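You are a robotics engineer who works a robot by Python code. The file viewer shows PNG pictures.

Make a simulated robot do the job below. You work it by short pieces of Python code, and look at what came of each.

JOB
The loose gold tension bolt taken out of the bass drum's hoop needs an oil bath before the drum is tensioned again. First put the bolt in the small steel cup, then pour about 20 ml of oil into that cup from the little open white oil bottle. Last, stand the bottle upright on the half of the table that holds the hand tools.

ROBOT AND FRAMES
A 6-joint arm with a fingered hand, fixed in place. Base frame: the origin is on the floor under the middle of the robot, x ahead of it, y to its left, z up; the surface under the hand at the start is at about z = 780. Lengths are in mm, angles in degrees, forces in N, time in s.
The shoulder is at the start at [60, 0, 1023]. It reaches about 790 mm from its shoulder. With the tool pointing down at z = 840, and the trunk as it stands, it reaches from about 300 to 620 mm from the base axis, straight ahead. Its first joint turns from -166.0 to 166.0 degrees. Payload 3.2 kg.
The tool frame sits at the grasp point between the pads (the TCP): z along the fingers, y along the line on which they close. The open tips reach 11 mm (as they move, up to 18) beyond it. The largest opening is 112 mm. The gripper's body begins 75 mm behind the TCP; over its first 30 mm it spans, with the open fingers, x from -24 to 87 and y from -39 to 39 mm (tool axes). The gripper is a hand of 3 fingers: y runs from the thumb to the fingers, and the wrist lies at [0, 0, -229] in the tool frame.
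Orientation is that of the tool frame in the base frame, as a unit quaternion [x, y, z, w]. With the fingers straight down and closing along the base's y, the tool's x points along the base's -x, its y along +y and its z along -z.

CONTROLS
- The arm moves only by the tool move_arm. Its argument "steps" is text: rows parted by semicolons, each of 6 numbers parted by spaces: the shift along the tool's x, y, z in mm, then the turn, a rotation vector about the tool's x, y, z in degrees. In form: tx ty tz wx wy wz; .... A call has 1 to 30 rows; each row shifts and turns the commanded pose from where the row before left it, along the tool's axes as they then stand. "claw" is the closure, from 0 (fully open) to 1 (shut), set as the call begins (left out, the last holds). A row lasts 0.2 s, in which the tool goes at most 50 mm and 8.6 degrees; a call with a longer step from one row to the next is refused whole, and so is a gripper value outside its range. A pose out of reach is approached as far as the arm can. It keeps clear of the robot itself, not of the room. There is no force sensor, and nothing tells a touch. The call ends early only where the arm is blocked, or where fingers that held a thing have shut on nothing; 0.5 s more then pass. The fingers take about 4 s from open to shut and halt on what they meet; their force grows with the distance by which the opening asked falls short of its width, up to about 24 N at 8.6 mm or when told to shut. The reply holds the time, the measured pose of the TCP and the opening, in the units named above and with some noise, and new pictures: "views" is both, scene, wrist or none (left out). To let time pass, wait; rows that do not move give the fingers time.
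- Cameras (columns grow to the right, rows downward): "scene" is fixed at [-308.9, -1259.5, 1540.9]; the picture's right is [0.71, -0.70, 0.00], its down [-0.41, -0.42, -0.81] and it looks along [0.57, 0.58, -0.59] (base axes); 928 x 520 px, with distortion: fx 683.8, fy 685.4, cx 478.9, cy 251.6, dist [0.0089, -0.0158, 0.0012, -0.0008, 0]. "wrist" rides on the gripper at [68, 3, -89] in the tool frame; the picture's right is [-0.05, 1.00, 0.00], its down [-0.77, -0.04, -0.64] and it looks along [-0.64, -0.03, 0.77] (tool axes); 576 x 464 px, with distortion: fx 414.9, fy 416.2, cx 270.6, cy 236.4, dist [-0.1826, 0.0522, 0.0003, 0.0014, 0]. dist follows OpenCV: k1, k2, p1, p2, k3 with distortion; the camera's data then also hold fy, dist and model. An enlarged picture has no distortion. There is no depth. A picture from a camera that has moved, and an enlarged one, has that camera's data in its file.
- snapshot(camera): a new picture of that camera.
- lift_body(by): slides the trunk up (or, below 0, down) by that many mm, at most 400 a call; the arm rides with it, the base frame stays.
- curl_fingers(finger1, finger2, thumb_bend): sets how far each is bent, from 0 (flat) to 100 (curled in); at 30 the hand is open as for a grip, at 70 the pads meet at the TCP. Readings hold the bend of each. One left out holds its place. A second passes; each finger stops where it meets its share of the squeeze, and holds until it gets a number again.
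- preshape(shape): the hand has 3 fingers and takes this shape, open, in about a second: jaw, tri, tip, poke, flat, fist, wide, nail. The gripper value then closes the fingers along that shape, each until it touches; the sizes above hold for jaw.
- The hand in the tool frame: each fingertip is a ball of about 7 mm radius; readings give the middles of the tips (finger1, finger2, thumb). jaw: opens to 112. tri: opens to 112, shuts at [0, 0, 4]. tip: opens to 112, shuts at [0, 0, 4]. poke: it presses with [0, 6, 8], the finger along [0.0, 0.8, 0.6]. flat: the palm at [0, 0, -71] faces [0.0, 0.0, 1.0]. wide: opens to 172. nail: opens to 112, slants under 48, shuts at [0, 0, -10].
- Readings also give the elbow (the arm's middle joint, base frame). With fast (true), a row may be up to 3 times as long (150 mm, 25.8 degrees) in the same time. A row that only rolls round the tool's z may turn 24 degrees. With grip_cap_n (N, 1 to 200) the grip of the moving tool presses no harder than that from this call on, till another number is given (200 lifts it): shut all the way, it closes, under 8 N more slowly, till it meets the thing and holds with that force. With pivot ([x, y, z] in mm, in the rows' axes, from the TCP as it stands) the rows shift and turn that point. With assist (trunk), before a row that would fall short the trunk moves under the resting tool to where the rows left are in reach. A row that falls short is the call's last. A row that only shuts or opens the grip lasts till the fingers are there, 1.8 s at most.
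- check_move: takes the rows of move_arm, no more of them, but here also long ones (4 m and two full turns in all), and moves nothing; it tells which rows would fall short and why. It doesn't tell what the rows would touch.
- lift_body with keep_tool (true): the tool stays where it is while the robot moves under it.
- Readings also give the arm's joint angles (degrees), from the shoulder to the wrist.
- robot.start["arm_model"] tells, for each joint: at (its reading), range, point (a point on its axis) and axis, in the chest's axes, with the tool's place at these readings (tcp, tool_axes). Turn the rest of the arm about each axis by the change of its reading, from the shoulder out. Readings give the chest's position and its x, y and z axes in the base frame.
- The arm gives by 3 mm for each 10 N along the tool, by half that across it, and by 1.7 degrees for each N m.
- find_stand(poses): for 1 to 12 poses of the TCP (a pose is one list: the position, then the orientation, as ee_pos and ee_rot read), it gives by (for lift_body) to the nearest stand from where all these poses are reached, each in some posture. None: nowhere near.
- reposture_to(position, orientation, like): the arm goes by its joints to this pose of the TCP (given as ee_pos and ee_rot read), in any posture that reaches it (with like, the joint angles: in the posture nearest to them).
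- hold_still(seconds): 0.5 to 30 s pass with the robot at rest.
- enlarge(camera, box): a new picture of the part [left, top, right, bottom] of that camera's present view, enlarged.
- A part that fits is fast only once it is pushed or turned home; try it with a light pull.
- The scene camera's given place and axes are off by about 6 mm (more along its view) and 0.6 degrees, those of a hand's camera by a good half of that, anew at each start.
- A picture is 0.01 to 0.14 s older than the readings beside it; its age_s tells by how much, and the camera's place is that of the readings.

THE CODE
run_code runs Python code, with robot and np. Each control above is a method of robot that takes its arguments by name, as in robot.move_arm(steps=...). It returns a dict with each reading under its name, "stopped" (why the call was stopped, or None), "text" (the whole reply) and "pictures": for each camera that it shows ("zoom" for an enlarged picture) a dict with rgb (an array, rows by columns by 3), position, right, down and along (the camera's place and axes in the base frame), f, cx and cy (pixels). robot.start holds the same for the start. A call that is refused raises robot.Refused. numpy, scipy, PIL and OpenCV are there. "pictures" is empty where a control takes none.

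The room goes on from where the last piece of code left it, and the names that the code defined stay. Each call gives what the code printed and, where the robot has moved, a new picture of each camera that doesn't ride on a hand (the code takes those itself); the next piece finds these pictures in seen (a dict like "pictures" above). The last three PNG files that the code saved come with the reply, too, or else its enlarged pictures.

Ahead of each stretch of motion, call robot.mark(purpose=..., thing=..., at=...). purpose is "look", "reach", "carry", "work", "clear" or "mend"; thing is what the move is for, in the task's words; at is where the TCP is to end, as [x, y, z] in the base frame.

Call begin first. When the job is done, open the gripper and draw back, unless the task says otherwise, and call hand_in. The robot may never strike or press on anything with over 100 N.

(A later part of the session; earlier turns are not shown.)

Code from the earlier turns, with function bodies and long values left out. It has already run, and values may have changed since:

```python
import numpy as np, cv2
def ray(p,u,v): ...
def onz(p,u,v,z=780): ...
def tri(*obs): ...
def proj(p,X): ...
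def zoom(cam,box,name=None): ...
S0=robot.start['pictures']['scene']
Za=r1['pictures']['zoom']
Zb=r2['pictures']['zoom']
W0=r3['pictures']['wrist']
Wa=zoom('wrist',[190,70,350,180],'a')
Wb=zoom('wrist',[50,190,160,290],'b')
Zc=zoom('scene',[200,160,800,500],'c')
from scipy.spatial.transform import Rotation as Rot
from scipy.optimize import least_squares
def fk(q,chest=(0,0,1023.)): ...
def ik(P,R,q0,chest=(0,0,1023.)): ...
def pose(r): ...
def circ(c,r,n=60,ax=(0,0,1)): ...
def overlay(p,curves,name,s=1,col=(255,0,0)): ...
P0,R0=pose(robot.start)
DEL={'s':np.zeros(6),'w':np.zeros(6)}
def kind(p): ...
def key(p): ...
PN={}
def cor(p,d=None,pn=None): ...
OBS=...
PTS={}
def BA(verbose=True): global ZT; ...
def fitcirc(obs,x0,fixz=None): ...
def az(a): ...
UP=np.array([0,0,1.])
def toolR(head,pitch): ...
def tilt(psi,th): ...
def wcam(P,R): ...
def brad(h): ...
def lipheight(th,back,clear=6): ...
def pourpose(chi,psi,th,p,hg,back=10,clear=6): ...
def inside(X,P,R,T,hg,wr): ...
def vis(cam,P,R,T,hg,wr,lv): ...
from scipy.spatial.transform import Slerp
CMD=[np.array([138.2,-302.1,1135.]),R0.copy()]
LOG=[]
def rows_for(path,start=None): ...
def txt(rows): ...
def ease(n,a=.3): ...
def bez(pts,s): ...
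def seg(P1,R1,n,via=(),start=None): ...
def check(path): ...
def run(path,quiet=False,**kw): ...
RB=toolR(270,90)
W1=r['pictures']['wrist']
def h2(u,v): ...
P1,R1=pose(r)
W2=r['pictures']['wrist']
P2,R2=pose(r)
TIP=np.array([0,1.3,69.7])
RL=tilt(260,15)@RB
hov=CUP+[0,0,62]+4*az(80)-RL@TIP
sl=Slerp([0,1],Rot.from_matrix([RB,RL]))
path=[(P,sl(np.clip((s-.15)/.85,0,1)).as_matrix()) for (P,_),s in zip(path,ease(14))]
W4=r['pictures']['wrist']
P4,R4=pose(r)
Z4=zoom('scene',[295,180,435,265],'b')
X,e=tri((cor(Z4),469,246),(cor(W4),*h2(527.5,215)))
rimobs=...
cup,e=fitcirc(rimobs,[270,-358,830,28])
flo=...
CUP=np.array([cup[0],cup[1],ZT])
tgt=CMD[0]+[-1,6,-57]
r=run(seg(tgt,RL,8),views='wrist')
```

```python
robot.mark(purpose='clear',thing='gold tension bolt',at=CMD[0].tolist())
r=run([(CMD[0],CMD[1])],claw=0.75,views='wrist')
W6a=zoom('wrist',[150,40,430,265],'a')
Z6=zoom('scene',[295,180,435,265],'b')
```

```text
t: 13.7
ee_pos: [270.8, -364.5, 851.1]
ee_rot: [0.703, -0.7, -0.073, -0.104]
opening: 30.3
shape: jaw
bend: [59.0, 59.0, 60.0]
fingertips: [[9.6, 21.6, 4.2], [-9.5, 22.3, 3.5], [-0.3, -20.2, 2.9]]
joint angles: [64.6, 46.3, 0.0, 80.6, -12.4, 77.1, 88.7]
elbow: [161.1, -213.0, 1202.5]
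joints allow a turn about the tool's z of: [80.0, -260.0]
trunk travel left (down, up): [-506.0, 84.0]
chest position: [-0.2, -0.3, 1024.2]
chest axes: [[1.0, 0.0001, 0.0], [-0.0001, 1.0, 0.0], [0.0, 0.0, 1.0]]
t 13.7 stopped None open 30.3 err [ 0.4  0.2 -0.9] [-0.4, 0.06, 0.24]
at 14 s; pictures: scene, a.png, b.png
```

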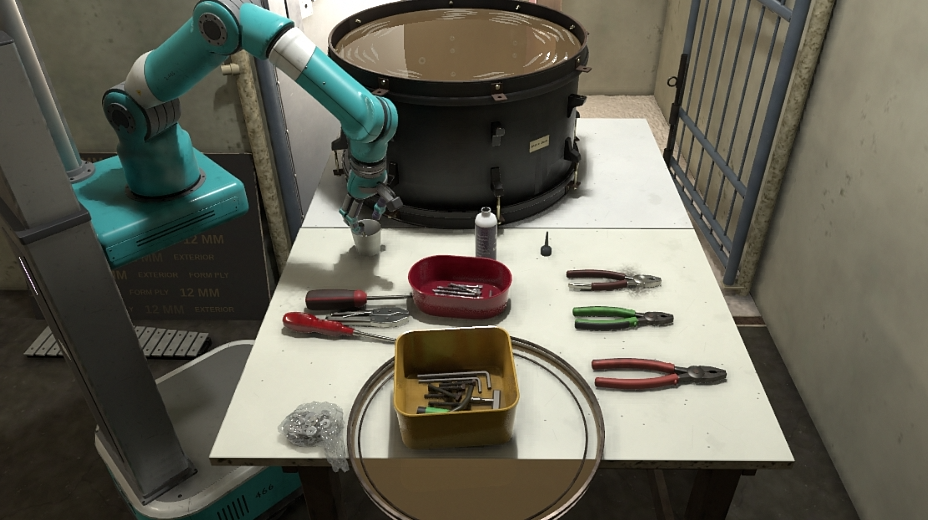

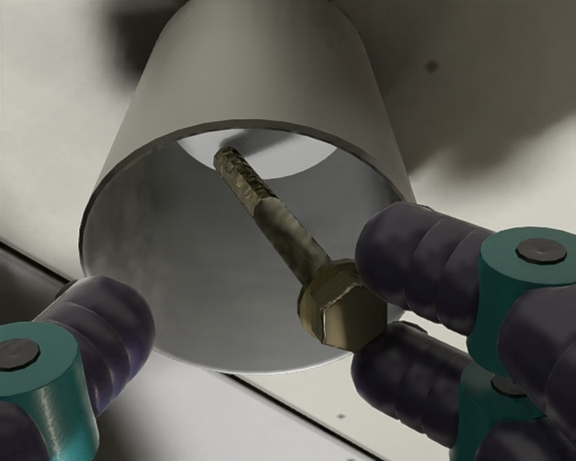

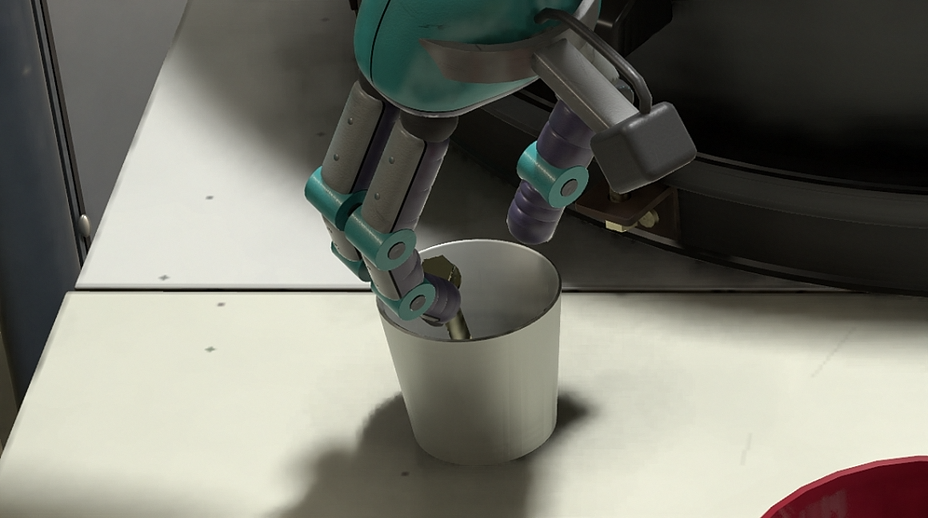

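```python
BOT=np.array([*PTS['mouth'][:2],ZT]);print(BOT,PTS['mouth'])
DRUM=np.array([623.5,-238.5])
Wc=cor(W1,pn=np.zeros(6));CAMP=R1.T@(Wc['position']-P1);CAMR=R1.T@np.stack([Wc['right'],Wc['down'],Wc['along']],1);print(CAMP)
def chain(ps,rs,n=5):
    o=[]
    for i in range(len(ps)-1):
        for s in np.linspace(0,1,n): o.append([*(np.array(ps[i])*(1-s)+np.array(ps[i+1])*s),rs[i]*(1-s)+rs[i+1]*s])
    return o
def hand(op):
    d=(op-39)/2;S=[]
    for x in (10,-10): S+=chain([(x,26+d,5),(x,41+.8*d,-4),(x,50+.4*d,-28),(x,25,-70)],[7.5,11,12,10])
    S+=chain([(0,-27-d,4),(0,-41-.8*d,-6),(0,-52-.4*d,-30),(0,-28,-72)],[7.5,12,14,12])
    S+=[[0,15,-95,27],[0,-15,-95,27]]+chain([(0,0,-115),(0,0,-180),(0,0,-229)],[40,42,58])+chain([(30,2,-103),(72,2,-100)],[10,22])
    return np.array(S,float)
def clear(P,R,op,q=None,chest=(0,0,1023.)):
    S=hand(op);X=S[:,:3]@R.T+P;rr=S[:,3]
    if q is not None:
        pts=fk(q,chest)[2];F=np.array(chain([pts[5],pts[4],pts[3]],[50,45,55]));X=np.r_[X,F[:,:3]];rr=np.r_[rr,F[:,3]]
    def cyl(c,rad,top): 
        a=np.linalg.norm(X[:,:2]-c[:2],axis=1)-rad;b=X[:,2]-top
        return (np.where((a<0)&(b<0),np.maximum(a,b),np.hypot(np.maximum(a,0),np.maximum(b,0)))-rr).min()
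    drum=min(cyl(DRUM,266,1092),cyl(np.array([358,-322]),17,1085),cyl(np.array([493,-487]),17,1085))
    tray=min(cyl(np.array(c),58,840) for c in ([278,-566],[297,-586],[316,-607]))
    return np.array([drum,cyl(CUP,28,830),tray,(X[:,2]-rr).min()-ZT])
def sim(path,op,q0=None,every=1):
    q=np.array(q0 if q0 is not None else LOG[-1][2]['joint angles'],float)
    for i,(P,R) in enumerate(path):
        q2,e=ik(P,R,q)
        if i%every==0 or i==len(path)-1: print(i,P,q2[[0,1,3,4,5,6]],'dq %.0f e %.1f'%(abs(q2-q).max(),e),clear(P,R,op,q2))
        q=q2
    return q
PG,HG,CH0=25,68,-30
RG=toolR(CH0,PG)
G=BOT+[0,0,HG]-RG@[0,0,3.5]
pre=G-RG@[0,0,62]
path=seg(pre,RG,20,via=[CMD[0]+[-8,-8,50],CMD[0]+[-10,-70,70],pre-RG@[0,0,45]])
sl=Slerp([0,1],Rot.from_matrix([RL,RG]))
ss=ease(20);w=np.r_[0,0,ease(18,.25)]
path=[(P,sl(x).as_matrix()) for (P,_),x in zip(path,w)]
q=sim(path,65)
q=sim(seg(G,RG,4,start=(pre,RG)),65,q)
check(path)
SC=cor(S0)
for psi,chi in ((-50,-5),(-60,-15),(-40,5)):
  print(psi,chi)
  for th in (20,40,50,60,70,80,90,100):
    P,R,T=pourpose(chi,psi,th,PG,HG)
    q2,e=ik(P,R,q)
    print(th,P,q2[[0,1,3,4,5,6]],round(e,1),clear(P,R,39,q2),[vis(wcam(P,R),P,R,T,HG,True,l) for l in (5,11,17)],vis(SC,P,R,T,HG,False,20))
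```

```text
[ 408.1 -537.   779.7] [ 408.1 -537.   891.8]
[ 62.9   0.9 -90.1]
0 [ 270.1 -365.   853.6] [ 64.7  46.4  80.  -12.7  78.2  88.4] dq 1 e 0.0 [29.  14.2 81.9 57.3]
1 [ 269.4 -366.1  858.3] [ 64.9  46.1  79.5 -13.2  79.2  88. ] dq 1 e 0.0 [30.3 18.3 85.7 62. ]
2 [ 268.4 -368.6  865.3] [ 65.1  45.   79.7 -13.3  79.2  87.3] dq 1 e 0.0 [32.3 24.9 92.7 68.8]
3 [ 267.4 -373.   873.6] [ 65.4  42.9  81.5 -12.4  76.6  86. ] dq 3 e 0.0 [ 34.5  33.1 103.5  76.6]
4 [ 267.  -379.7  882. ] [ 65.8  40.2  84.3 -10.5  71.8  84.1] dq 5 e 0.0 [ 37.1  40.7 116.3  84.4]
5 [ 267.5 -388.4  889.3] [66.3 37.5 87.4 -7.7 65.6 81.3] dq 6 e 0.0 [ 40.1  47.3 109.8  91.3]
6 [ 269.3 -398.3  895.1] [66.9 35.2 90.4 -3.9 58.8 77.7] dq 7 e 0.0 [43.6 53.5 99.5 95.9]
7 [ 272.4 -409.2  899.3] [67.6 33.7 93.1  0.7 52.  73. ] dq 7 e 0.0 [47.4 60.  88.6 98.3]
8 [ 276.9 -420.7  901.8] [68.3 32.8 95.3  6.7 45.3 66.9] dq 7 e 0.0 [51.6 67.1 77.4 99.4]
9 [ 282.8 -432.4  902.8] [69.  32.6 97.2 14.6 38.9 58.7] dq 8 e 0.0 [55.9 75.1 66.7 99.3]
10 [ 289.9 -444.3  902.4] [69.6 33.  98.7 25.3 33.1 47.2] dq 11 e 0.0 [60.4 84.3 57.3 98.2]
11 [ 298.2 -455.9  900.6] [70.2 34.1 99.8 39.6 28.7 31.4] dq 16 e 0.0 [61.3 94.5 49.2 96.1]
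12 [ 307.5 -467.   897.8] [ 70.8  35.8 100.5  57.2  26.6  11.1] dq 20 e 0.0 [ 60.2 100.2  38.   93.2]
13 [ 317.6 -477.4  894. ] [ 71.3  38.1 100.7  74.9  27.5 -11. ] dq 22 e 0.0 [ 58.7 103.5  30.5  89.9]
14 [ 327.9 -486.8  889.6] [ 71.8  40.9 100.4  88.8  31.1 -30.8] dq 20 e 0.0 [ 57.  103.6  25.9  86.2]
15 [ 337.7 -494.7  885.1] [ 72.3  44.1  99.7  97.7  36.6 -46.9] dq 16 e 0.0 [55.3 97.  22.4 82.7]
16 [ 345.9 -500.5  881. ] [ 72.9  47.2  98.7 102.3  42.7 -59. ] dq 12 e 0.0 [54.1 88.7 19.7 80. ]
17 [ 351.9 -504.5  877.9] [ 73.4  49.9  97.5 103.9  48.1 -67.1] dq 8 e 0.0 [53.4 82.5 18.  78.2]
18 [ 355.5 -506.6  876. ] [ 73.7  51.7  96.5 104.2  51.7 -71.9] dq 5 e 0.0 [52.9 78.7 17.1 77.3]
19 [ 356.7 -507.3  875.4] [ 73.8  52.3  96.1 104.2  52.9 -73.4] dq 2 e 0.0 [52.8 77.5 16.8 77. ]
0 [ 365.9 -512.6  870.4] [ 72.8  54.   93.5 104.8  51.9 -72.3] dq 3 e 0.0 [49.1 76.8 11.9 72. ]
1 [ 381.  -521.4  862.3] [ 71.3  56.9  88.9 105.5  50.  -70.2] dq 5 e 0.0 [43.5 76.3  3.8 63.9]
2 [ 396.1 -530.1  854.1] [ 69.8  59.9  84.  105.8  48.  -67.6] dq 5 e 0.0 [38.8 75.8 -4.  55.8]
3 [ 405.3 -535.4  849.2] [ 69.   61.9  80.7 105.7  46.8 -65.9] dq 3 e 0.0 [36.4 72.2 -5.9 50.8]
max step 14.9511213649272 6.49106439204609
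every row is in reach
fingertips at the last pose, as now bent (base frame): [[353.0, -530.0, 883.0], [346.0, -525.0, 865.0], [370.0, -491.0, 874.0]]
-50 -5
20 [ 251.9 -332.3  892.6] [ 88.   34.2 117.9  49.3  68.2 -57.4] 0.0 [ 76.7  37.4 132.9  86.9] [0, 0, 0] 50
40 [ 244.3 -323.3  851.9] [ 84.   40.4 108.6  32.5  67.3 -30. ] 0.0 [ 83.9   0.9 126.4  40.5] [200, 210, 210] 30
50 [ 241.5 -319.9  847.6] [ 82.   42.8 102.4  22.   72.5 -17. ] 0.0 [ 85.4  -4.8 129.6  34.2] [290, 230, 200] 50
60 [ 239.4 -317.5  846.8] [80.  45.9 95.3 11.9 80.7 -6.7] 0.0 [ 83.9  -0.7 123.2  32.2] [190, 190, 170] 50
70 [ 238.2 -316.   848.6] [78.2 49.9 87.1  2.5 91.3  0.8] 0.0 [ 81.1   4.  107.2  33.3] [120, 130, 130] 50
80 [ 237.8 -315.5  851.5] [ 76.6  54.9  77.9  -6.7 104.    5.4] 0.0 [75.2  8.3 91.6 33.7] [80, 90, 90] 50
90 [ 238.2 -316.   854.6] [ 75.2  61.   67.4 -16.7 119.2   6.7] 0.0 [67.5 11.7 76.7 34.4] [0, 0, 50] 50
100 [ 239.5 -317.5  857.9] [ 74.   68.4  54.8 -30.2 139.    3. ] 0.0 [59.8 14.3 63.4 36.4] [0, 0, 0] 50
-60 -15
20 [ 256.4 -329.   892.6] [ 86.9  30.4 126.6  64.   61.  -59.3] 0.0 [ 68.1  37.4 138.5  86.9] [0, 0, 0] 50
40 [ 250.6 -318.9  851.9] [ 83.7  36.9 116.8  44.9  59.2 -28.8] 0.0 [ 74.4   0.9 135.4  40.5] [200, 210, 210] 40
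50 [ 248.4 -315.1  847.6] [ 82.1  39.3 110.4  32.8  64.1 -13.7] 0.0 [ 74.9  -4.8 139.   34.2] [290, 230, 200] 50
60 [ 246.8 -312.3  846.8] [ 80.6  42.4 103.2  21.7  72.1  -1.8] 0.0 [ 73.5  -0.7 127.2  32.2] [190, 190, 170] 50
70 [ 245.8 -310.6  848.6] [79.3 46.4 95.1 11.9 82.5  6.8] 0.0 [ 71.    4.  110.4  33.3] [120, 130, 130] 50
80 [ 245.5 -310.1  851.5] [78.1 51.2 86.2  3.  94.8 12.5] 0.0 [66.7  8.3 94.  33.7] [80, 90, 90] 50
90 [ 245.8 -310.7  854.6] [ 77.1  57.   76.3  -5.7 108.8  15.5] 0.0 [60.1 11.7 78.1 34.4] [0, 0, 50] 50
100 [ 246.8 -312.4  857.9] [ 76.2  63.8  65.2 -15.6 125.2  15.4] 0.0 [53.9 14.3 64.  36.4] [0, 0, 0] 50
-40 5
20 [ 247.9 -336.2  892.6] [ 88.   38.4 108.5  36.5  76.7 -57.6] 0.0 [ 81.7  37.4 125.2  86.9] [0, 0, 0] 50
40 [ 238.9 -328.7  851.9] [ 83.5  44.2  99.8  21.5  76.2 -33. ] 0.0 [ 88.9   0.9 117.5  40.5] [200, 210, 210] 30
50 [ 235.6 -325.9  847.6] [ 81.2  46.5  94.   12.1  81.4 -21.7] 0.0 [ 91.6  -4.8 120.3  34.2] [290, 230, 200] 50
60 [ 233.1 -323.8  846.8] [ 78.9  49.6  87.    2.7  89.5 -12.7] 0.0 [ 88.6  -0.7 120.3  32.2] [190, 190, 170] 50
70 [ 231.6 -322.6  848.6] [ 76.8  53.6  78.9  -6.7 100.2  -6.4] 0.0 [ 87.    4.  105.6  33.3] [120, 130, 130] 50
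80 [ 231.1 -322.1  851.5] [ 74.8  58.8  69.5 -16.7 113.5  -3.2] 0.0 [83.1  8.3 91.4 33.7] [80, 90, 90] 50
90 [ 231.6 -322.6  854.6] [ 73.1  65.2  58.1 -28.9 130.4  -4.3] 0.0 [74.5 11.7 77.8 34.4] [0, 0, 50] 50
100 [ 233.2 -323.9  857.9] [ 71.6  73.7  43.3 -51.5 158.4 -17.2] 0.0 [65.6 14.3 65.9 36.4] [0, 0, 0] 50
at 14 s; pictures: scene
```

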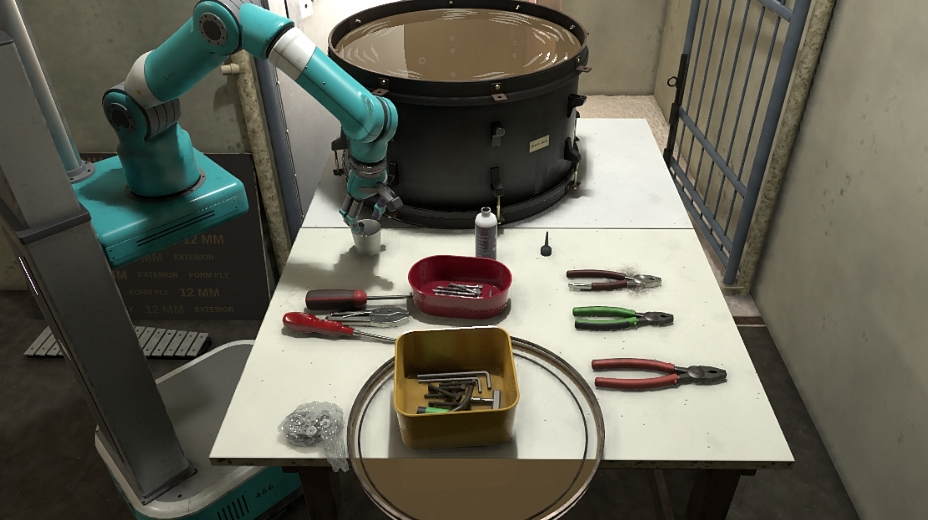

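```python
U=np.array([.715,-.699]);V=np.array([.699,.715])
tobs=[(W0,*h2(u,v)) for u,v in [(0,272),(40,229),(90,219),(140,240),(180,292),(193,338),(180,374),(0,420)]]+[(Zb,u,v) for u,v in [(0,357),(60,339),(120,336),(250,345),(350,353),(420,378),(462,412),(473,450)]]+[(Za,712,502),(Za,745,431),(Za,800,400),(Za,880,387),(Zc,440,213),(Zc,370,208)]
def sd(x,X):
    a=np.radians(x[3]);d=X[...,:2]-x[:2]
    l=np.stack([d@[np.cos(a),np.sin(a)],d@[-np.sin(a),np.cos(a)]],-1)
    q=np.abs(l)-(x[4:6]-x[6])
    return np.linalg.norm(np.maximum(q,0),axis=-1)+np.minimum(q.max(-1),0)-x[6]
s=least_squares(lambda x:[sd(x,onz(cor(p),u,v,x[2])) for p,u,v in tobs],[297,-586,835,-49,85,60,50]);TR=s.x;print(TR,s.fun)
def clear(P,R,op,q=None,chest=(0,0,1023.)):
    S=hand(op);X=S[:,:3]@R.T+P;rr=S[:,3]
    if q is not None:
        pts=fk(q,chest)[2];F=np.array(chain([pts[5],pts[4],pts[3]],[50,45,55]));X=np.r_[X,F[:,:3]];rr=np.r_[rr,F[:,3]]
    def prism(a,top):
        b=X[:,2]-top
        return (np.where((a<0)&(b<0),np.maximum(a,b),np.hypot(np.maximum(a,0),np.maximum(b,0)))-rr).min()
    cyl=lambda c,rad,top:prism(np.linalg.norm(X[:,:2]-c[:2],axis=1)-rad,top)
    drum=min(cyl(DRUM,266,1092),cyl(np.array([358,-322]),17,1085),cyl(np.array([493,-487]),17,1085))
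    return np.array([drum,cyl(CUP,28,830),prism(sd(TR,X),TR[2]),(X[:,2]-rr).min()-ZT])
for HG in (68,72,75):
  for CH0 in (-30,-35,-40,-45):
    RG=toolR(CH0,25);G=BOT+[0,0,HG]-RG@[0,0,3.5]
    print(HG,CH0,clear(G,RG,60))
```

```text
[ 296.3 -586.2  831.1  -50.7   88.1   56.8   53.7] [ 0.2 -0.8  2.   2.6 -2.  -1.1 -0.3 -1.5  0.3  0.3  0.3  0.2  0.2 -0.1
  1.1  0.4 -2.  -0.4  0.4  0.3  0.8 -1. ]
68 -30 [37.3 72.2  4.  50.8]
68 -35 [33.9 64.9  3.8 50.8]
68 -40 [31.  59.9  3.8 50.8]
68 -45 [27.8 57.3  4.  50.8]
72 -30 [37.3 75.8  7.3 54.8]
72 -35 [33.9 68.7  6.9 54.8]
72 -40 [31.  63.8  6.9 54.8]
72 -45 [27.8 61.2  7.1 54.8]
75 -30 [37.3 78.4  9.8 57.8]
75 -35 [33.9 71.5  9.4 57.8]
75 -40 [31.  66.7  9.4 57.8]
75 -45 [27.8 64.2  9.6 57.8]
at 14 s; pictures: none, as the robot has not moved
```

```python
PG,HG,CH0=25,72,-30
RG=toolR(CH0,PG)
G=BOT+[0,0,HG]-RG@[0,0,4]
pre=G-RG@[0,0,58]
path=seg(pre,RG,22,via=[CMD[0]+[-12,-12,50],CMD[0]+[-10,-70,70],pre-RG@[0,0,45]])
sl=Slerp([0,1],Rot.from_matrix([RL,RG]))
w=np.r_[0,0,0,ease(19,.25)]
path=[(P,sl(x).as_matrix()) for (P,_),x in zip(path,w)]
q=sim(path,62,every=3)
robot.mark(purpose='reach',thing='white oil bottle',at=pre.tolist())
r=run(path,claw=0.45,views='wrist')
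W7=r['pictures']['wrist'];P7,R7=pose(r)
def botcurves(c,T=np.eye(3)): return [circ(c+T@[0,0,h],rr,ax=T@UP) for h,rr in ((0,19.5),(87,19.5),(102,7.8),(112,7.8))]
overlay(cor(W7),botcurves(BOT),'a',2)
Z7=zoom('scene',[330,170,530,290],'b')
```

```text
0 [ 270.1 -365.1  853.3] [ 64.7  46.5  80.  -12.7  78.2  88.4] dq 1 e 0.0 [29.6 13.1 87.8 57.1]
3 [ 266.5 -372.4  870.5] [ 65.5  45.1  78.3 -14.1  81.   86.6] dq 1 e 0.0 [ 37.   30.4 103.   74.1]
6 [ 266.5 -393.6  891.8] [66.6 38.8 84.3 -9.2 69.  81.2] dq 6 e 0.0 [ 46.4  51.  106.6  94. ]
9 [ 276.8 -423.3  902.5] [68.1 34.1 92.2  3.5 49.2 69.4] dq 7 e 0.0 [ 55.9  68.5  79.7 100.9]
12 [ 297.5 -455.1  902.3] [69.7 34.4 97.4 30.1 31.6 41.8] dq 12 e 0.0 [61.7 92.9 57.8 98.2]
15 [ 325.3 -484.1  893.7] [ 71.   39.6  99.2  78.1  28.1 -15.3] dq 21 e 0.0 [ 57.1 108.5  38.5  90. ]
18 [ 350.4 -503.4  882.5] [ 72.6  47.7  97.6 102.3  43.1 -59.3] dq 11 e 0.0 [53.  90.3 30.5 81.9]
21 [ 359.4 -508.9  877.9] [ 73.5  52.2  95.5 104.1  52.4 -72.4] dq 1 e 0.0 [52.3 80.4 28.2 79.5]
t: 18.7
ee_pos: [359.6, -507.9, 877.7]
ee_rot: [0.815, -0.217, 0.519, 0.14]
opening: 60.6
shape: jaw
bend: [48.0, 48.0, 49.0]
fingertips: [[10.2, 36.8, 3.8], [-10.6, 36.6, 3.5], [-0.3, -37.6, 2.9]]
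joint angles: [73.4, 52.2, 0.0, 95.8, 104.3, 52.4, -73.0]
elbow: [133.6, -244.2, 1175.8]
joints allow a turn about the tool's z of: [240.0, -100.0]
trunk travel left (down, up): [-506.0, 84.0]
chest position: [-0.2, -0.2, 1024.2]
chest axes: [[1.0, 0.0, 0.0], [0.0, 1.0, 0.0], [0.0, 0.0, 1.0]]
t 18.7 stopped None open 60.6 err [ 0.2  1.  -0.2] [-0.16, 0.06, 0.07]
at 19 s; pictures: scene, a.png, b.png
```

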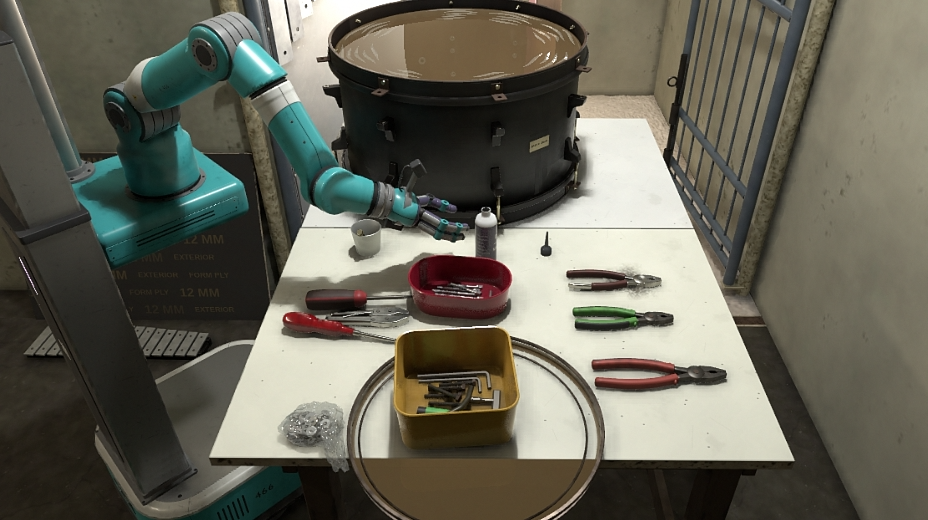

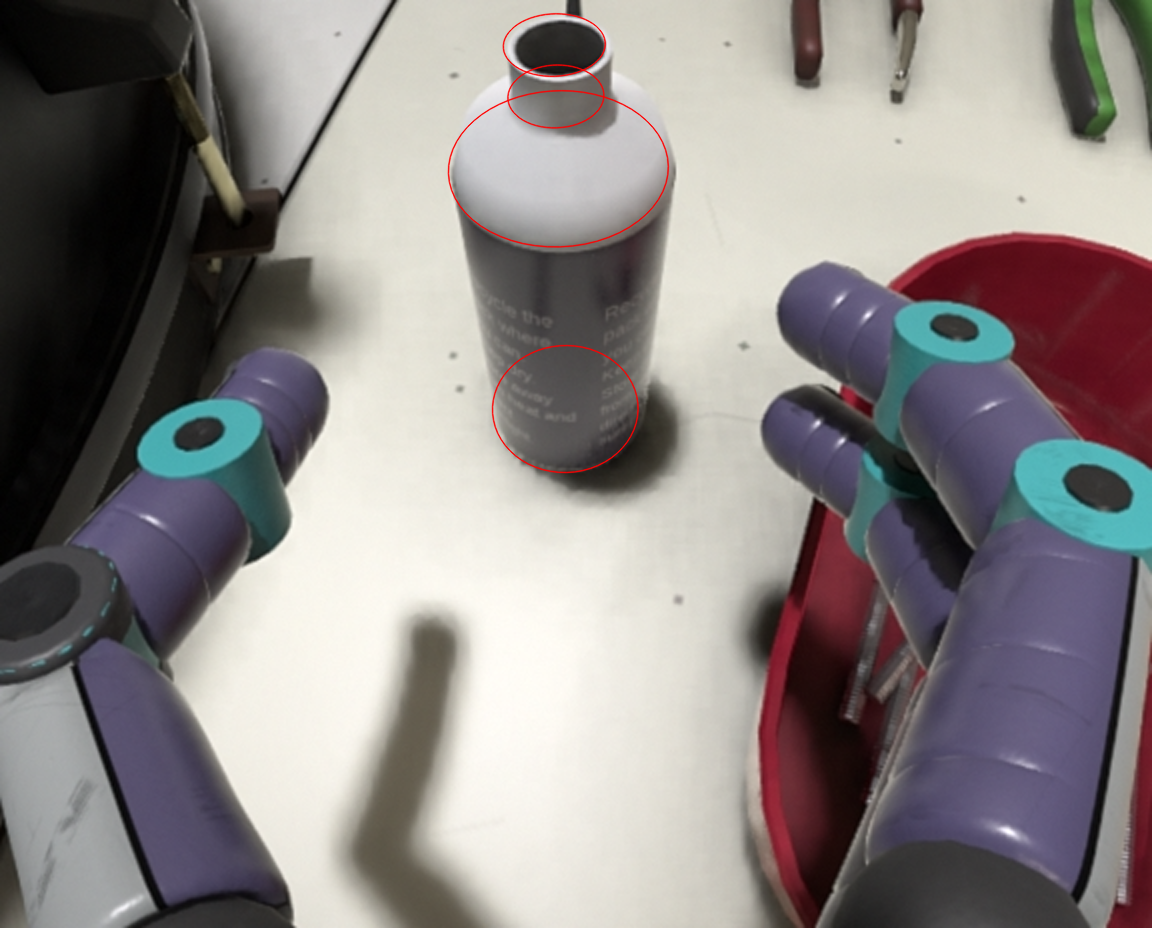

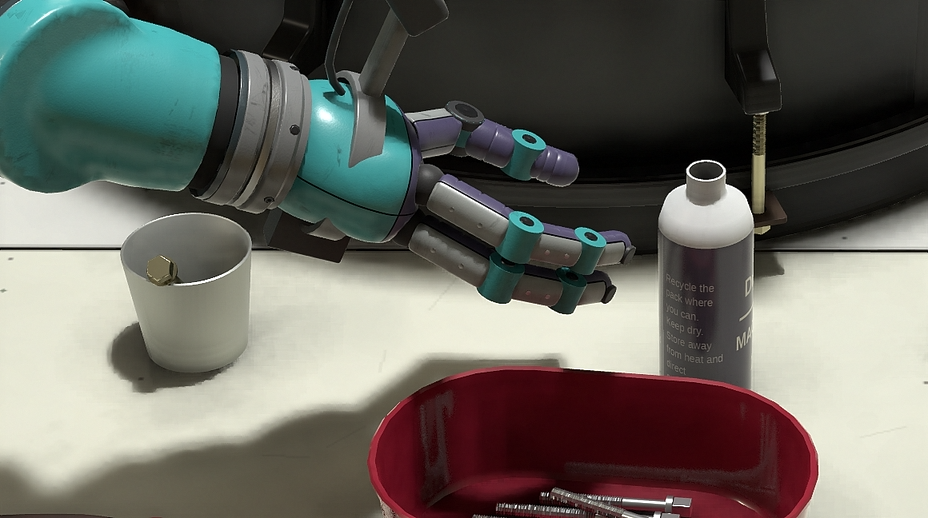

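```python
W7a=zoom('wrist',[200,0,365,135],'a')
OBS['mouth'].append((W7,*h2(560.5,48.5),.5))
for uv in [(453,355),(460,388.5),(454,75),(728,44),(744,346),(678,599),(1021,199),(898,141)]:
    X=onz(cor(W7),*h2(*uv),ZT);print(uv,X,proj(cor(Wb),X),proj(cor(Zb),X))
```

```text
(453, 355) [ 438.7 -519.3  779.7] [[417.3 218.4]] [[362.9 309.8]]
(460, 388.5) [ 428.  -515.8  779.7] [[419.3 192.3]] [[335.4 317.7]]
(454, 75) [ 544.4 -575.4  779.7] [[342.5 448.8]] [[669.  257.2]]
(728, 44) [ 505.7 -667.4  779.7] [[ 48.6 381.2]] [[794.1 408.4]]
(744, 346) [ 397.9 -589.6  779.7] [[156.9 125.4]] [[422.4 442.2]]
(678, 599) [ 348.3 -532.3  779.7] [[289.6 -18.4]] [[206.1 430.8]]
(1021, 199) [ 395.9 -704.7  779.7] [[-211.   134.2]] [[668.7 599.1]]
(898, 141) [ 436.1 -686.   779.7] [[-93.6 231. ]] [[705.4 519.4]]
at 19 s; pictures: a.png
```

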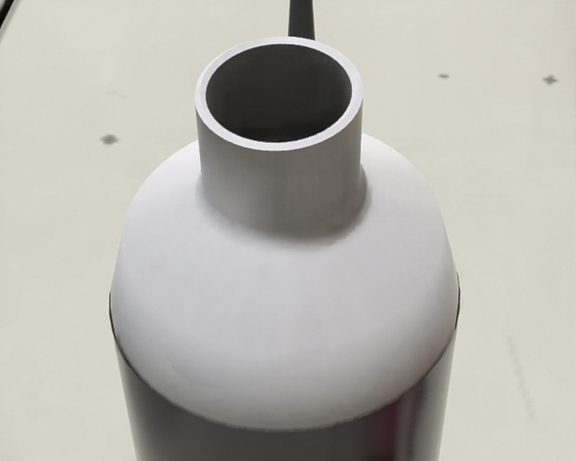

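```python
OBS['T_s7']=[(W7,*h2(453,355),.5),(Wb,416,222.5,1.5)]
OBS['T_s8']=[(W7,*h2(460,388.5),.5),(Wb,417.5,196,1.5)]
OBS['T_s9']=[(W7,*h2(454,75),.5),(Wb,341,454,1.5),(Zb,672,254,1)]
OBS['T_s10']=[(W7,*h2(728,44),.5),(Zb,797,404.5,1)]
OBS['mouth'][-1]=(W7a,279,94,2)
BA(False);print(np.round(DEL['s'],2).tolist(),np.round(DEL['w'],2).tolist(),ZT,[np.round(v,2).tolist() for v in PN.values()])
print(PTS['mouth'],PTS['bolt_top'])
BOT=np.array([*PTS['mouth'][:2],ZT]);HB=PTS['mouth'][2]-ZT;print(HB)
cup,e=fitcirc(rimobs,[270,-358,830,28]);print('cup',cup,e);CUP=np.array([cup[0],cup[1],ZT])
prof=((0,19.7),(86,19.8),(94,17.8),(98,14),(101.5,8),(HB,8),(HB,7))
cv=[circ(BOT+[0,0,h],rr) for h,rr in prof]
overlay(cor(W7a),cv,'a',2)
Zb2=zoom('scene',[455,200,520,240]);overlay(cor(Zb2),cv,'b')
Z7c=zoom('scene',[330,210,405,260],'c')
```

```text
[-1.73, 2.75, -3.54, -0.1, -0.16, 0.07] [-1.68, 3.91, 2.31, -0.26, 0.05, 0.07] 779.2587537850229 [[0.2, -1.18, 0.2, -0.02, -0.04, 0.0], [-0.49, 0.27, -0.07, -0.02, 0.02, 0.0], [-0.42, -0.26, -0.07, 0.02, 0.03, 0.01], [0.15, -0.01, 0.05, 0.01, 0.0, -0.01]]
[ 407.2 -537.7  891. ] [ 255.  -254.9  849. ]
111.70689442258401
cup [ 272.2 -356.7  829.3   28.1] 0.3083061862943275
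at 19 s; pictures: a.png, b.png, c.png
```

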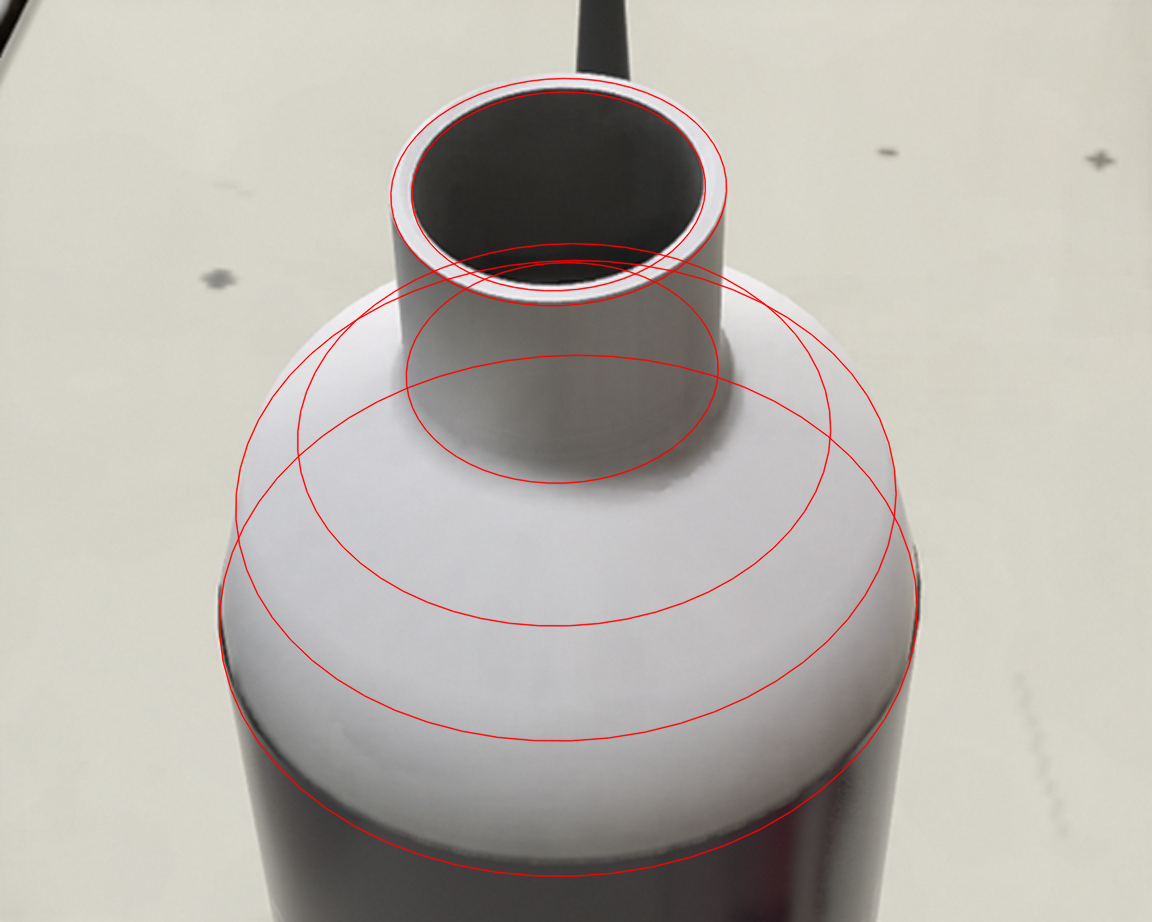

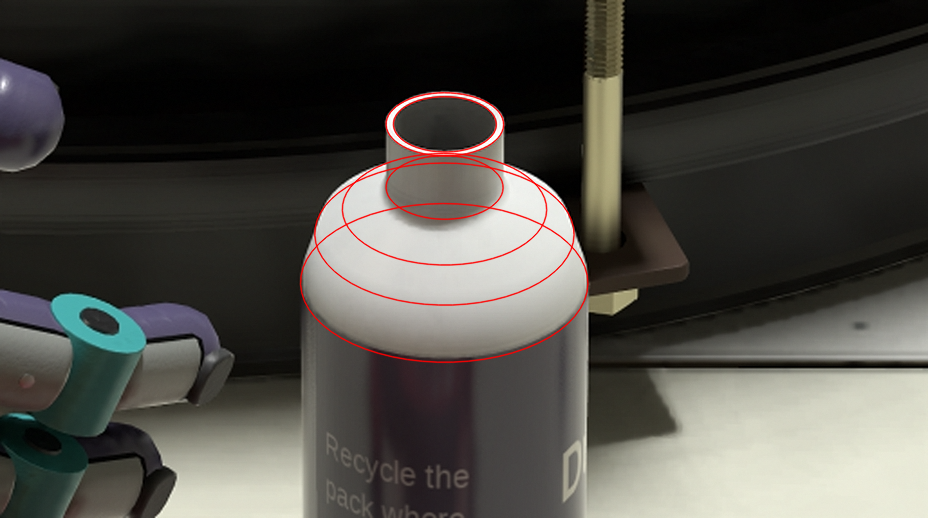

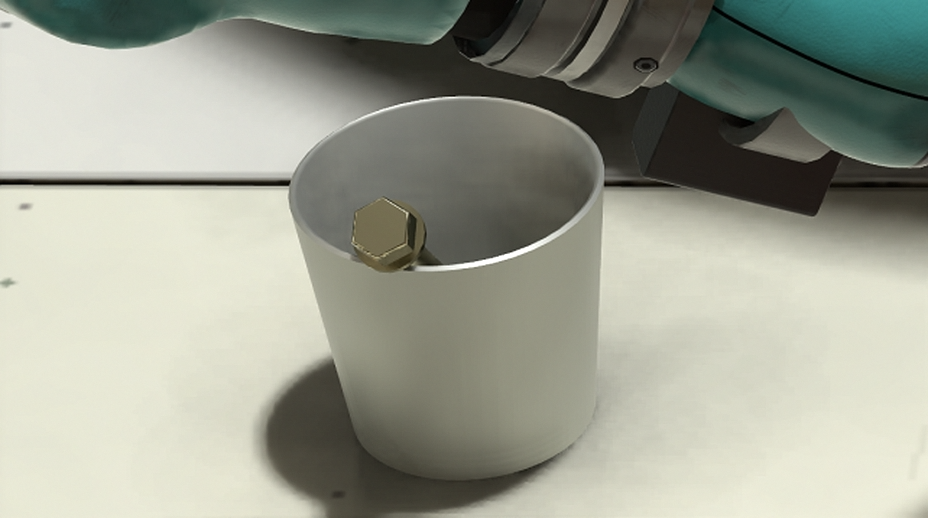

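```python
G=BOT+[0,0,HG]-RG@[0,-.4,2.3]
robot.mark(purpose='reach',thing='white oil bottle',at=G.tolist())
r=run(seg(G,RG,6),quiet=True)
r=run([(CMD[0],CMD[1])],claw=1,grip_cap_n=16,views='wrist')
W8=r['pictures']['wrist'];P8,R8=pose(r)
def botcurves(c,T=np.eye(3)): return [circ(c+T@[0,0,h],rr,ax=T@UP) for h,rr in ((0,19.7),(87,19.8),(101.5,8),(HB,8))]
overlay(cor(W8),botcurves(BOT),'a',2)
Z8=zoom('scene',[410,185,550,275]);overlay(cor(Z8),botcurves(BOT),'b')
```

```text
t 20.3 stopped None open 60.6 err [ 0.3 -1.1  1.4] [-0.12, 0.05, 0.23]
t: 22.2
ee_pos: [405.4, -538.0, 853.7]
ee_rot: [0.815, -0.217, 0.518, 0.14]
opening: 33.2
shape: jaw
bend: [59.0, 58.0, 58.0]
fingertips: [[9.7, 23.1, 4.6], [-9.9, 24.1, 4.7], [0.2, -23.2, 2.6]]
joint angles: [69.1, 61.7, 0.0, 80.2, 104.9, 46.4, -64.9]
elbow: [158.2, -257.8, 1132.4]
joints allow a turn about the tool's z of: [230.0, -100.0]
trunk travel left (down, up): [-506.0, 84.0]
chest position: [-0.2, -0.3, 1024.2]
chest axes: [[1.0, 0.0, 0.0], [0.0, 1.0, 0.0], [0.0, 0.0, 1.0]]
t 22.2 stopped None open 33.2 err [ 0.2 -1.   1.5] [-0.13, 0.16, 0.06]
at 22 s; pictures: scene, a.png, b.png
```

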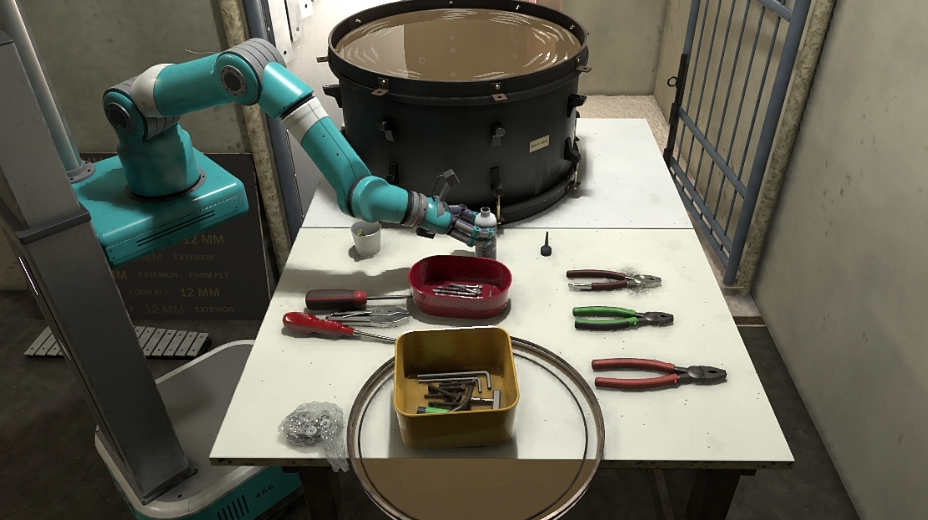

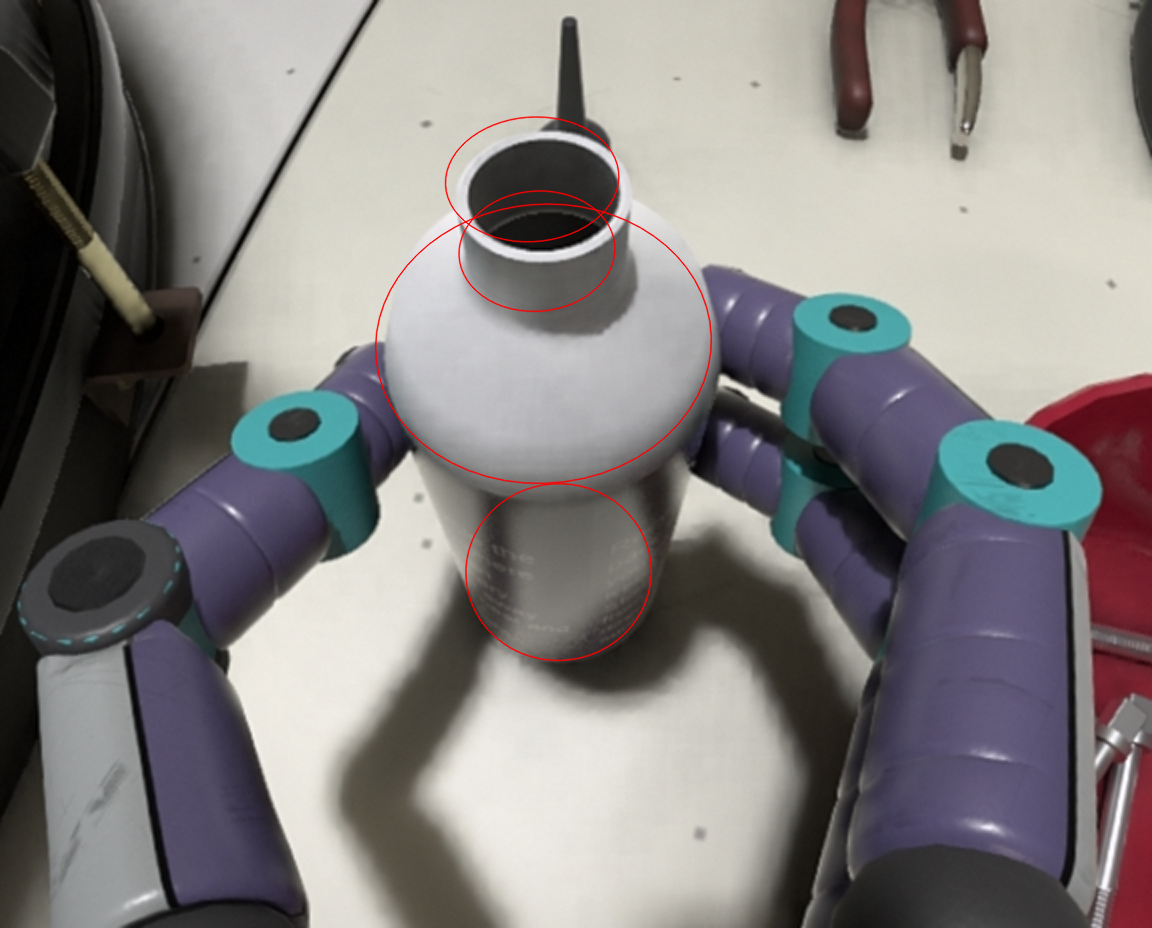

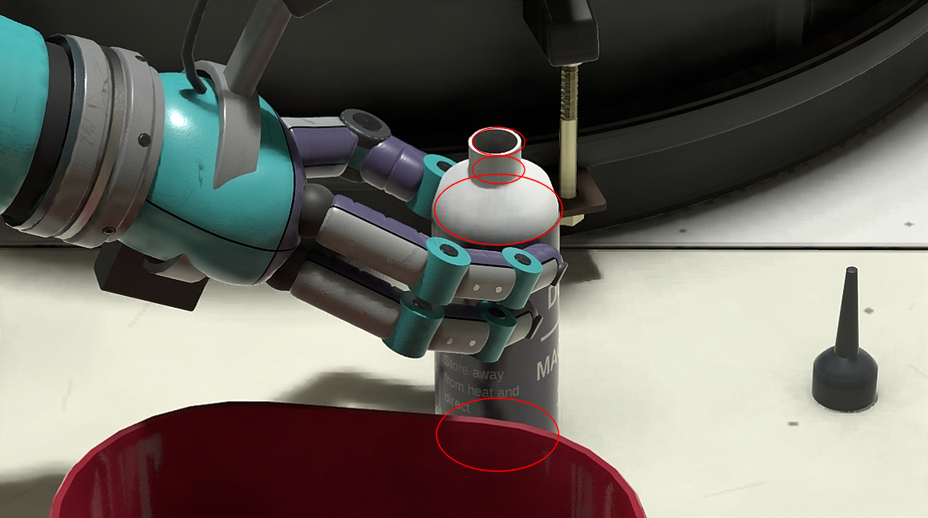

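```python
M,e=tri((cor(Z8),495,141.5),(cor(W8),*h2(544.5,196)));print('mouth',M,e)
Wc=cor(W8,pn=np.zeros(6));print(R8.T@(Wc['position']-P8))
cams=[(W0,P0,R0),(W1,P1,R1),(W2,P2,R2),(W4,P4,R4),(W7,P7,R7),(W8,P8,R8)]
CAMP=np.mean([R.T@(cor(w,pn=np.zeros(6))['position']-P) for w,P,R in cams],0);print(CAMP)
MT=RG.T@(M-(P8+CMD[0])/2);AT=RG.T@UP;print('mouth in tool',MT)
def brad(h): return np.interp(h,[0,87,94,98,101.5,HB],[19.7,19.8,17.8,14,8,8])
hs=np.arange(1.5,HB,.1)
def Vret(th,head=0):
    t=np.radians(th);ri=brad(hs)-1
    # liquid where (h-HB)cos t-(e-7) sin t < head
    e0=7+((hs-HB)*np.cos(t)-head)/np.sin(t)
    c=np.clip(e0/ri,-1,1)
    return (ri**2*(np.arccos(c)-c*np.sqrt(1-c*c))).sum()*.1/1000
print([(th,round(Vret(th),1)) for th in (1,20,30,35,40,45,50,55,60,65,70,72,74,76,78,80,82,84,86,88,90,95)])
def Vcup(d):
    r0=20.2;r1=r0+d*(26.9-20.2)/48
    return np.pi*d*(r0*r0+r0*r1+r1*r1)/3000
print([(d,round(Vcup(d),1)) for d in range(2,20,2)])
HEAD=onz(cor(Z7c),385,232,836);print('bolt head',HEAD,HEAD-CUP)
def bclear(P,R):
    Mw=P+R@MT;a=R@AT
    X=np.concatenate([circ(Mw+(h-HB)*a,brad(h),24,a) for h in np.r_[np.arange(0,HB,3),HB]])
    def cyl(c,rad,top):
        aa=np.linalg.norm(X[:,:2]-c[:2],axis=1)-rad;b=X[:,2]-top
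        return np.where((aa<0)&(b<0),np.maximum(aa,b),np.hypot(np.maximum(aa,0),np.maximum(b,0))).min()
    S=hand(35);H=S[:,:3]@R.T+P
    tr=np.hypot(np.maximum(sd(TR,X),0),np.maximum(X[:,2]-TR[2],0)).min()
    return np.array([cyl(CUP,28,829.5),min(np.linalg.norm(X-HEAD,axis=1).min(),(np.linalg.norm(H-HEAD,axis=1)-S[:,3]).min())-7.5,X[:,2].min()-ZT,tr,min(cyl(DRUM,266,1092),cyl(np.array([358,-322]),17,1085),cyl(np.array([493,-487]),17,1085))])
PSI,CHI=-55,-12
def pp(th,hl=None,back=None):
    T=tilt(PSI,th);R=T@toolR(CHI,PG)
    hl=np.interp(th,[30,40,50,60,70,80,90],[68,52,42,34,27,21,18]) if hl is None else hl
    back=np.interp(th,[30,50,90],[14,10,9]) if back is None else back
    lip=CUP+[0,0,50+hl]-back*az(PSI)
    return lip-T@(8*az(PSI))-R@MT,R
q=np.array(LOG[-1][2]['joint angles'])
q=np.array([84,40,0,108,32,67,-30.])
SC=cor(S0)
for th in (30,35,40,50,60,65,70,75,80,85,90):
    P,R=pp(th);q,e=ik(P,R,q);T=tilt(PSI,th)
    print(th,P,q[[0,1,3,4,5,6]],clear(P,R,35,q),bclear(P,R),[vis(wcam(P,R),P,R,T,HG,True,l) for l in (5,11,17)])
```

```text
mouth [ 405.3 -537.7  891. ] [0.7099511938867146, 0.7099511938867954]
[ 61.    1.1 -89.3]
[ 63.    1.5 -89.8]
mouth in tool [ 34.5   0.2 -16. ]
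[(1, np.float64(107.0)), (20, np.float64(106.6)), (30, np.float64(106.4)), (35, np.float64(106.2)), (40, np.float64(105.8)), (45, np.float64(104.9)), (50, np.float64(103.6)), (55, np.float64(101.8)), (60, np.float64(99.4)), (65, np.float64(95.9)), (70, np.float64(90.6)), (72, np.float64(87.7)), (74, np.float64(84.1)), (76, np.float64(79.4)), (78, np.float64(73.3)), (80, np.float64(66.2)), (82, np.float64(58.6)), (84, np.float64(50.8)), (86, np.float64(43.0)), (88, np.float64(35.3)), (90, np.float64(27.8)), (95, np.float64(11.7))]
[(2, 2.6), (4, 5.3), (6, 8.0), (8, 10.8), (10, 13.7), (12, 16.7), (14, 19.7), (16, 22.9), (18, 26.1)]
bolt head [ 249.6 -370.3  836. ] [-22.7 -13.7  56.7]
30 [ 249.4 -323.8  868.4] [ 85.6  34.2 120.2  50.9  59.8 -43.8] [ 77.   14.1 133.2  61.2] [ 10.1  10.8  15.4 163.2  69. ] [60, 90, 100]
35 [ 248.6 -322.6  862.8] [ 84.5  35.2 117.3  45.3  60.1 -35.3] [ 77.6   9.8 131.5  54.4] [ 10.4   4.4  11.8 162.3  69.4] [140, 140, 160]
40 [ 247.9 -321.6  857.4] [ 83.5  36.6 114.1  39.5  61.2 -27.2] [ 78.    7.5 130.3  47.9] [  9.5  -0.7   9.  161.3  69.5] [190, 200, 200]
50 [ 246.9 -320.3  853.1] [ 81.4  39.4 107.1  27.5  66.6 -12.5] [ 76.4  -0.2 129.9  41.9] [  8.7  -1.4  11.3 159.6  69.5] [270, 260, 230]
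60 [ 245.5 -318.3  851.3] [79.6 42.8 99.4 16.7 75.  -1.3] [ 74.6  -2.7 130.3  39.1] [  8.4   3.4  18.  157.3  70.3] [200, 210, 210]
65 [ 245.1 -317.7  851.1] [78.8 45.  95.3 11.7 80.1  3.1] [ 73.3  -1.9 121.1  38.6] [  8.2   5.5  22.8 156.4  70.5] [160, 170, 170]
70 [ 244.8 -317.3  850.9] [78.  47.3 90.9  6.9 85.7  6.6] [ 71.7  -0.3 111.8  38.3] [  7.1   7.7  27.8 155.5  70.7] [140, 140, 140]
75 [ 244.7 -317.1  851.3] [77.3 49.9 86.2  2.3 91.9  9.5] [ 69.4   1.4 102.7  37.4] [  6.4   9.4  33.8 154.7  70.7] [120, 120, 120]
80 [ 244.8 -317.2  851.7] [76.6 52.8 81.2 -2.2 98.5 11.6] [66.   3.  93.5 36.4] [  6.1  10.9  40.2 153.8  70.5] [90, 100, 110]
85 [ 245.  -317.5  853.6] [ 76.   55.7  76.   -6.9 105.8  12.9] [62.4  4.5 85.4 37. ] [  6.7  12.1  48.1 153.2  70.3] [60, 80, 90]
90 [ 245.4 -318.1  855.4] [ 75.4  59.   70.4 -11.8 113.8  13.4] [59.   5.8 77.4 37.8] [  7.5  13.2  56.4 152.5  69.9] [0, 50, 80]
at 22 s; pictures: none, as the robot has not moved
```

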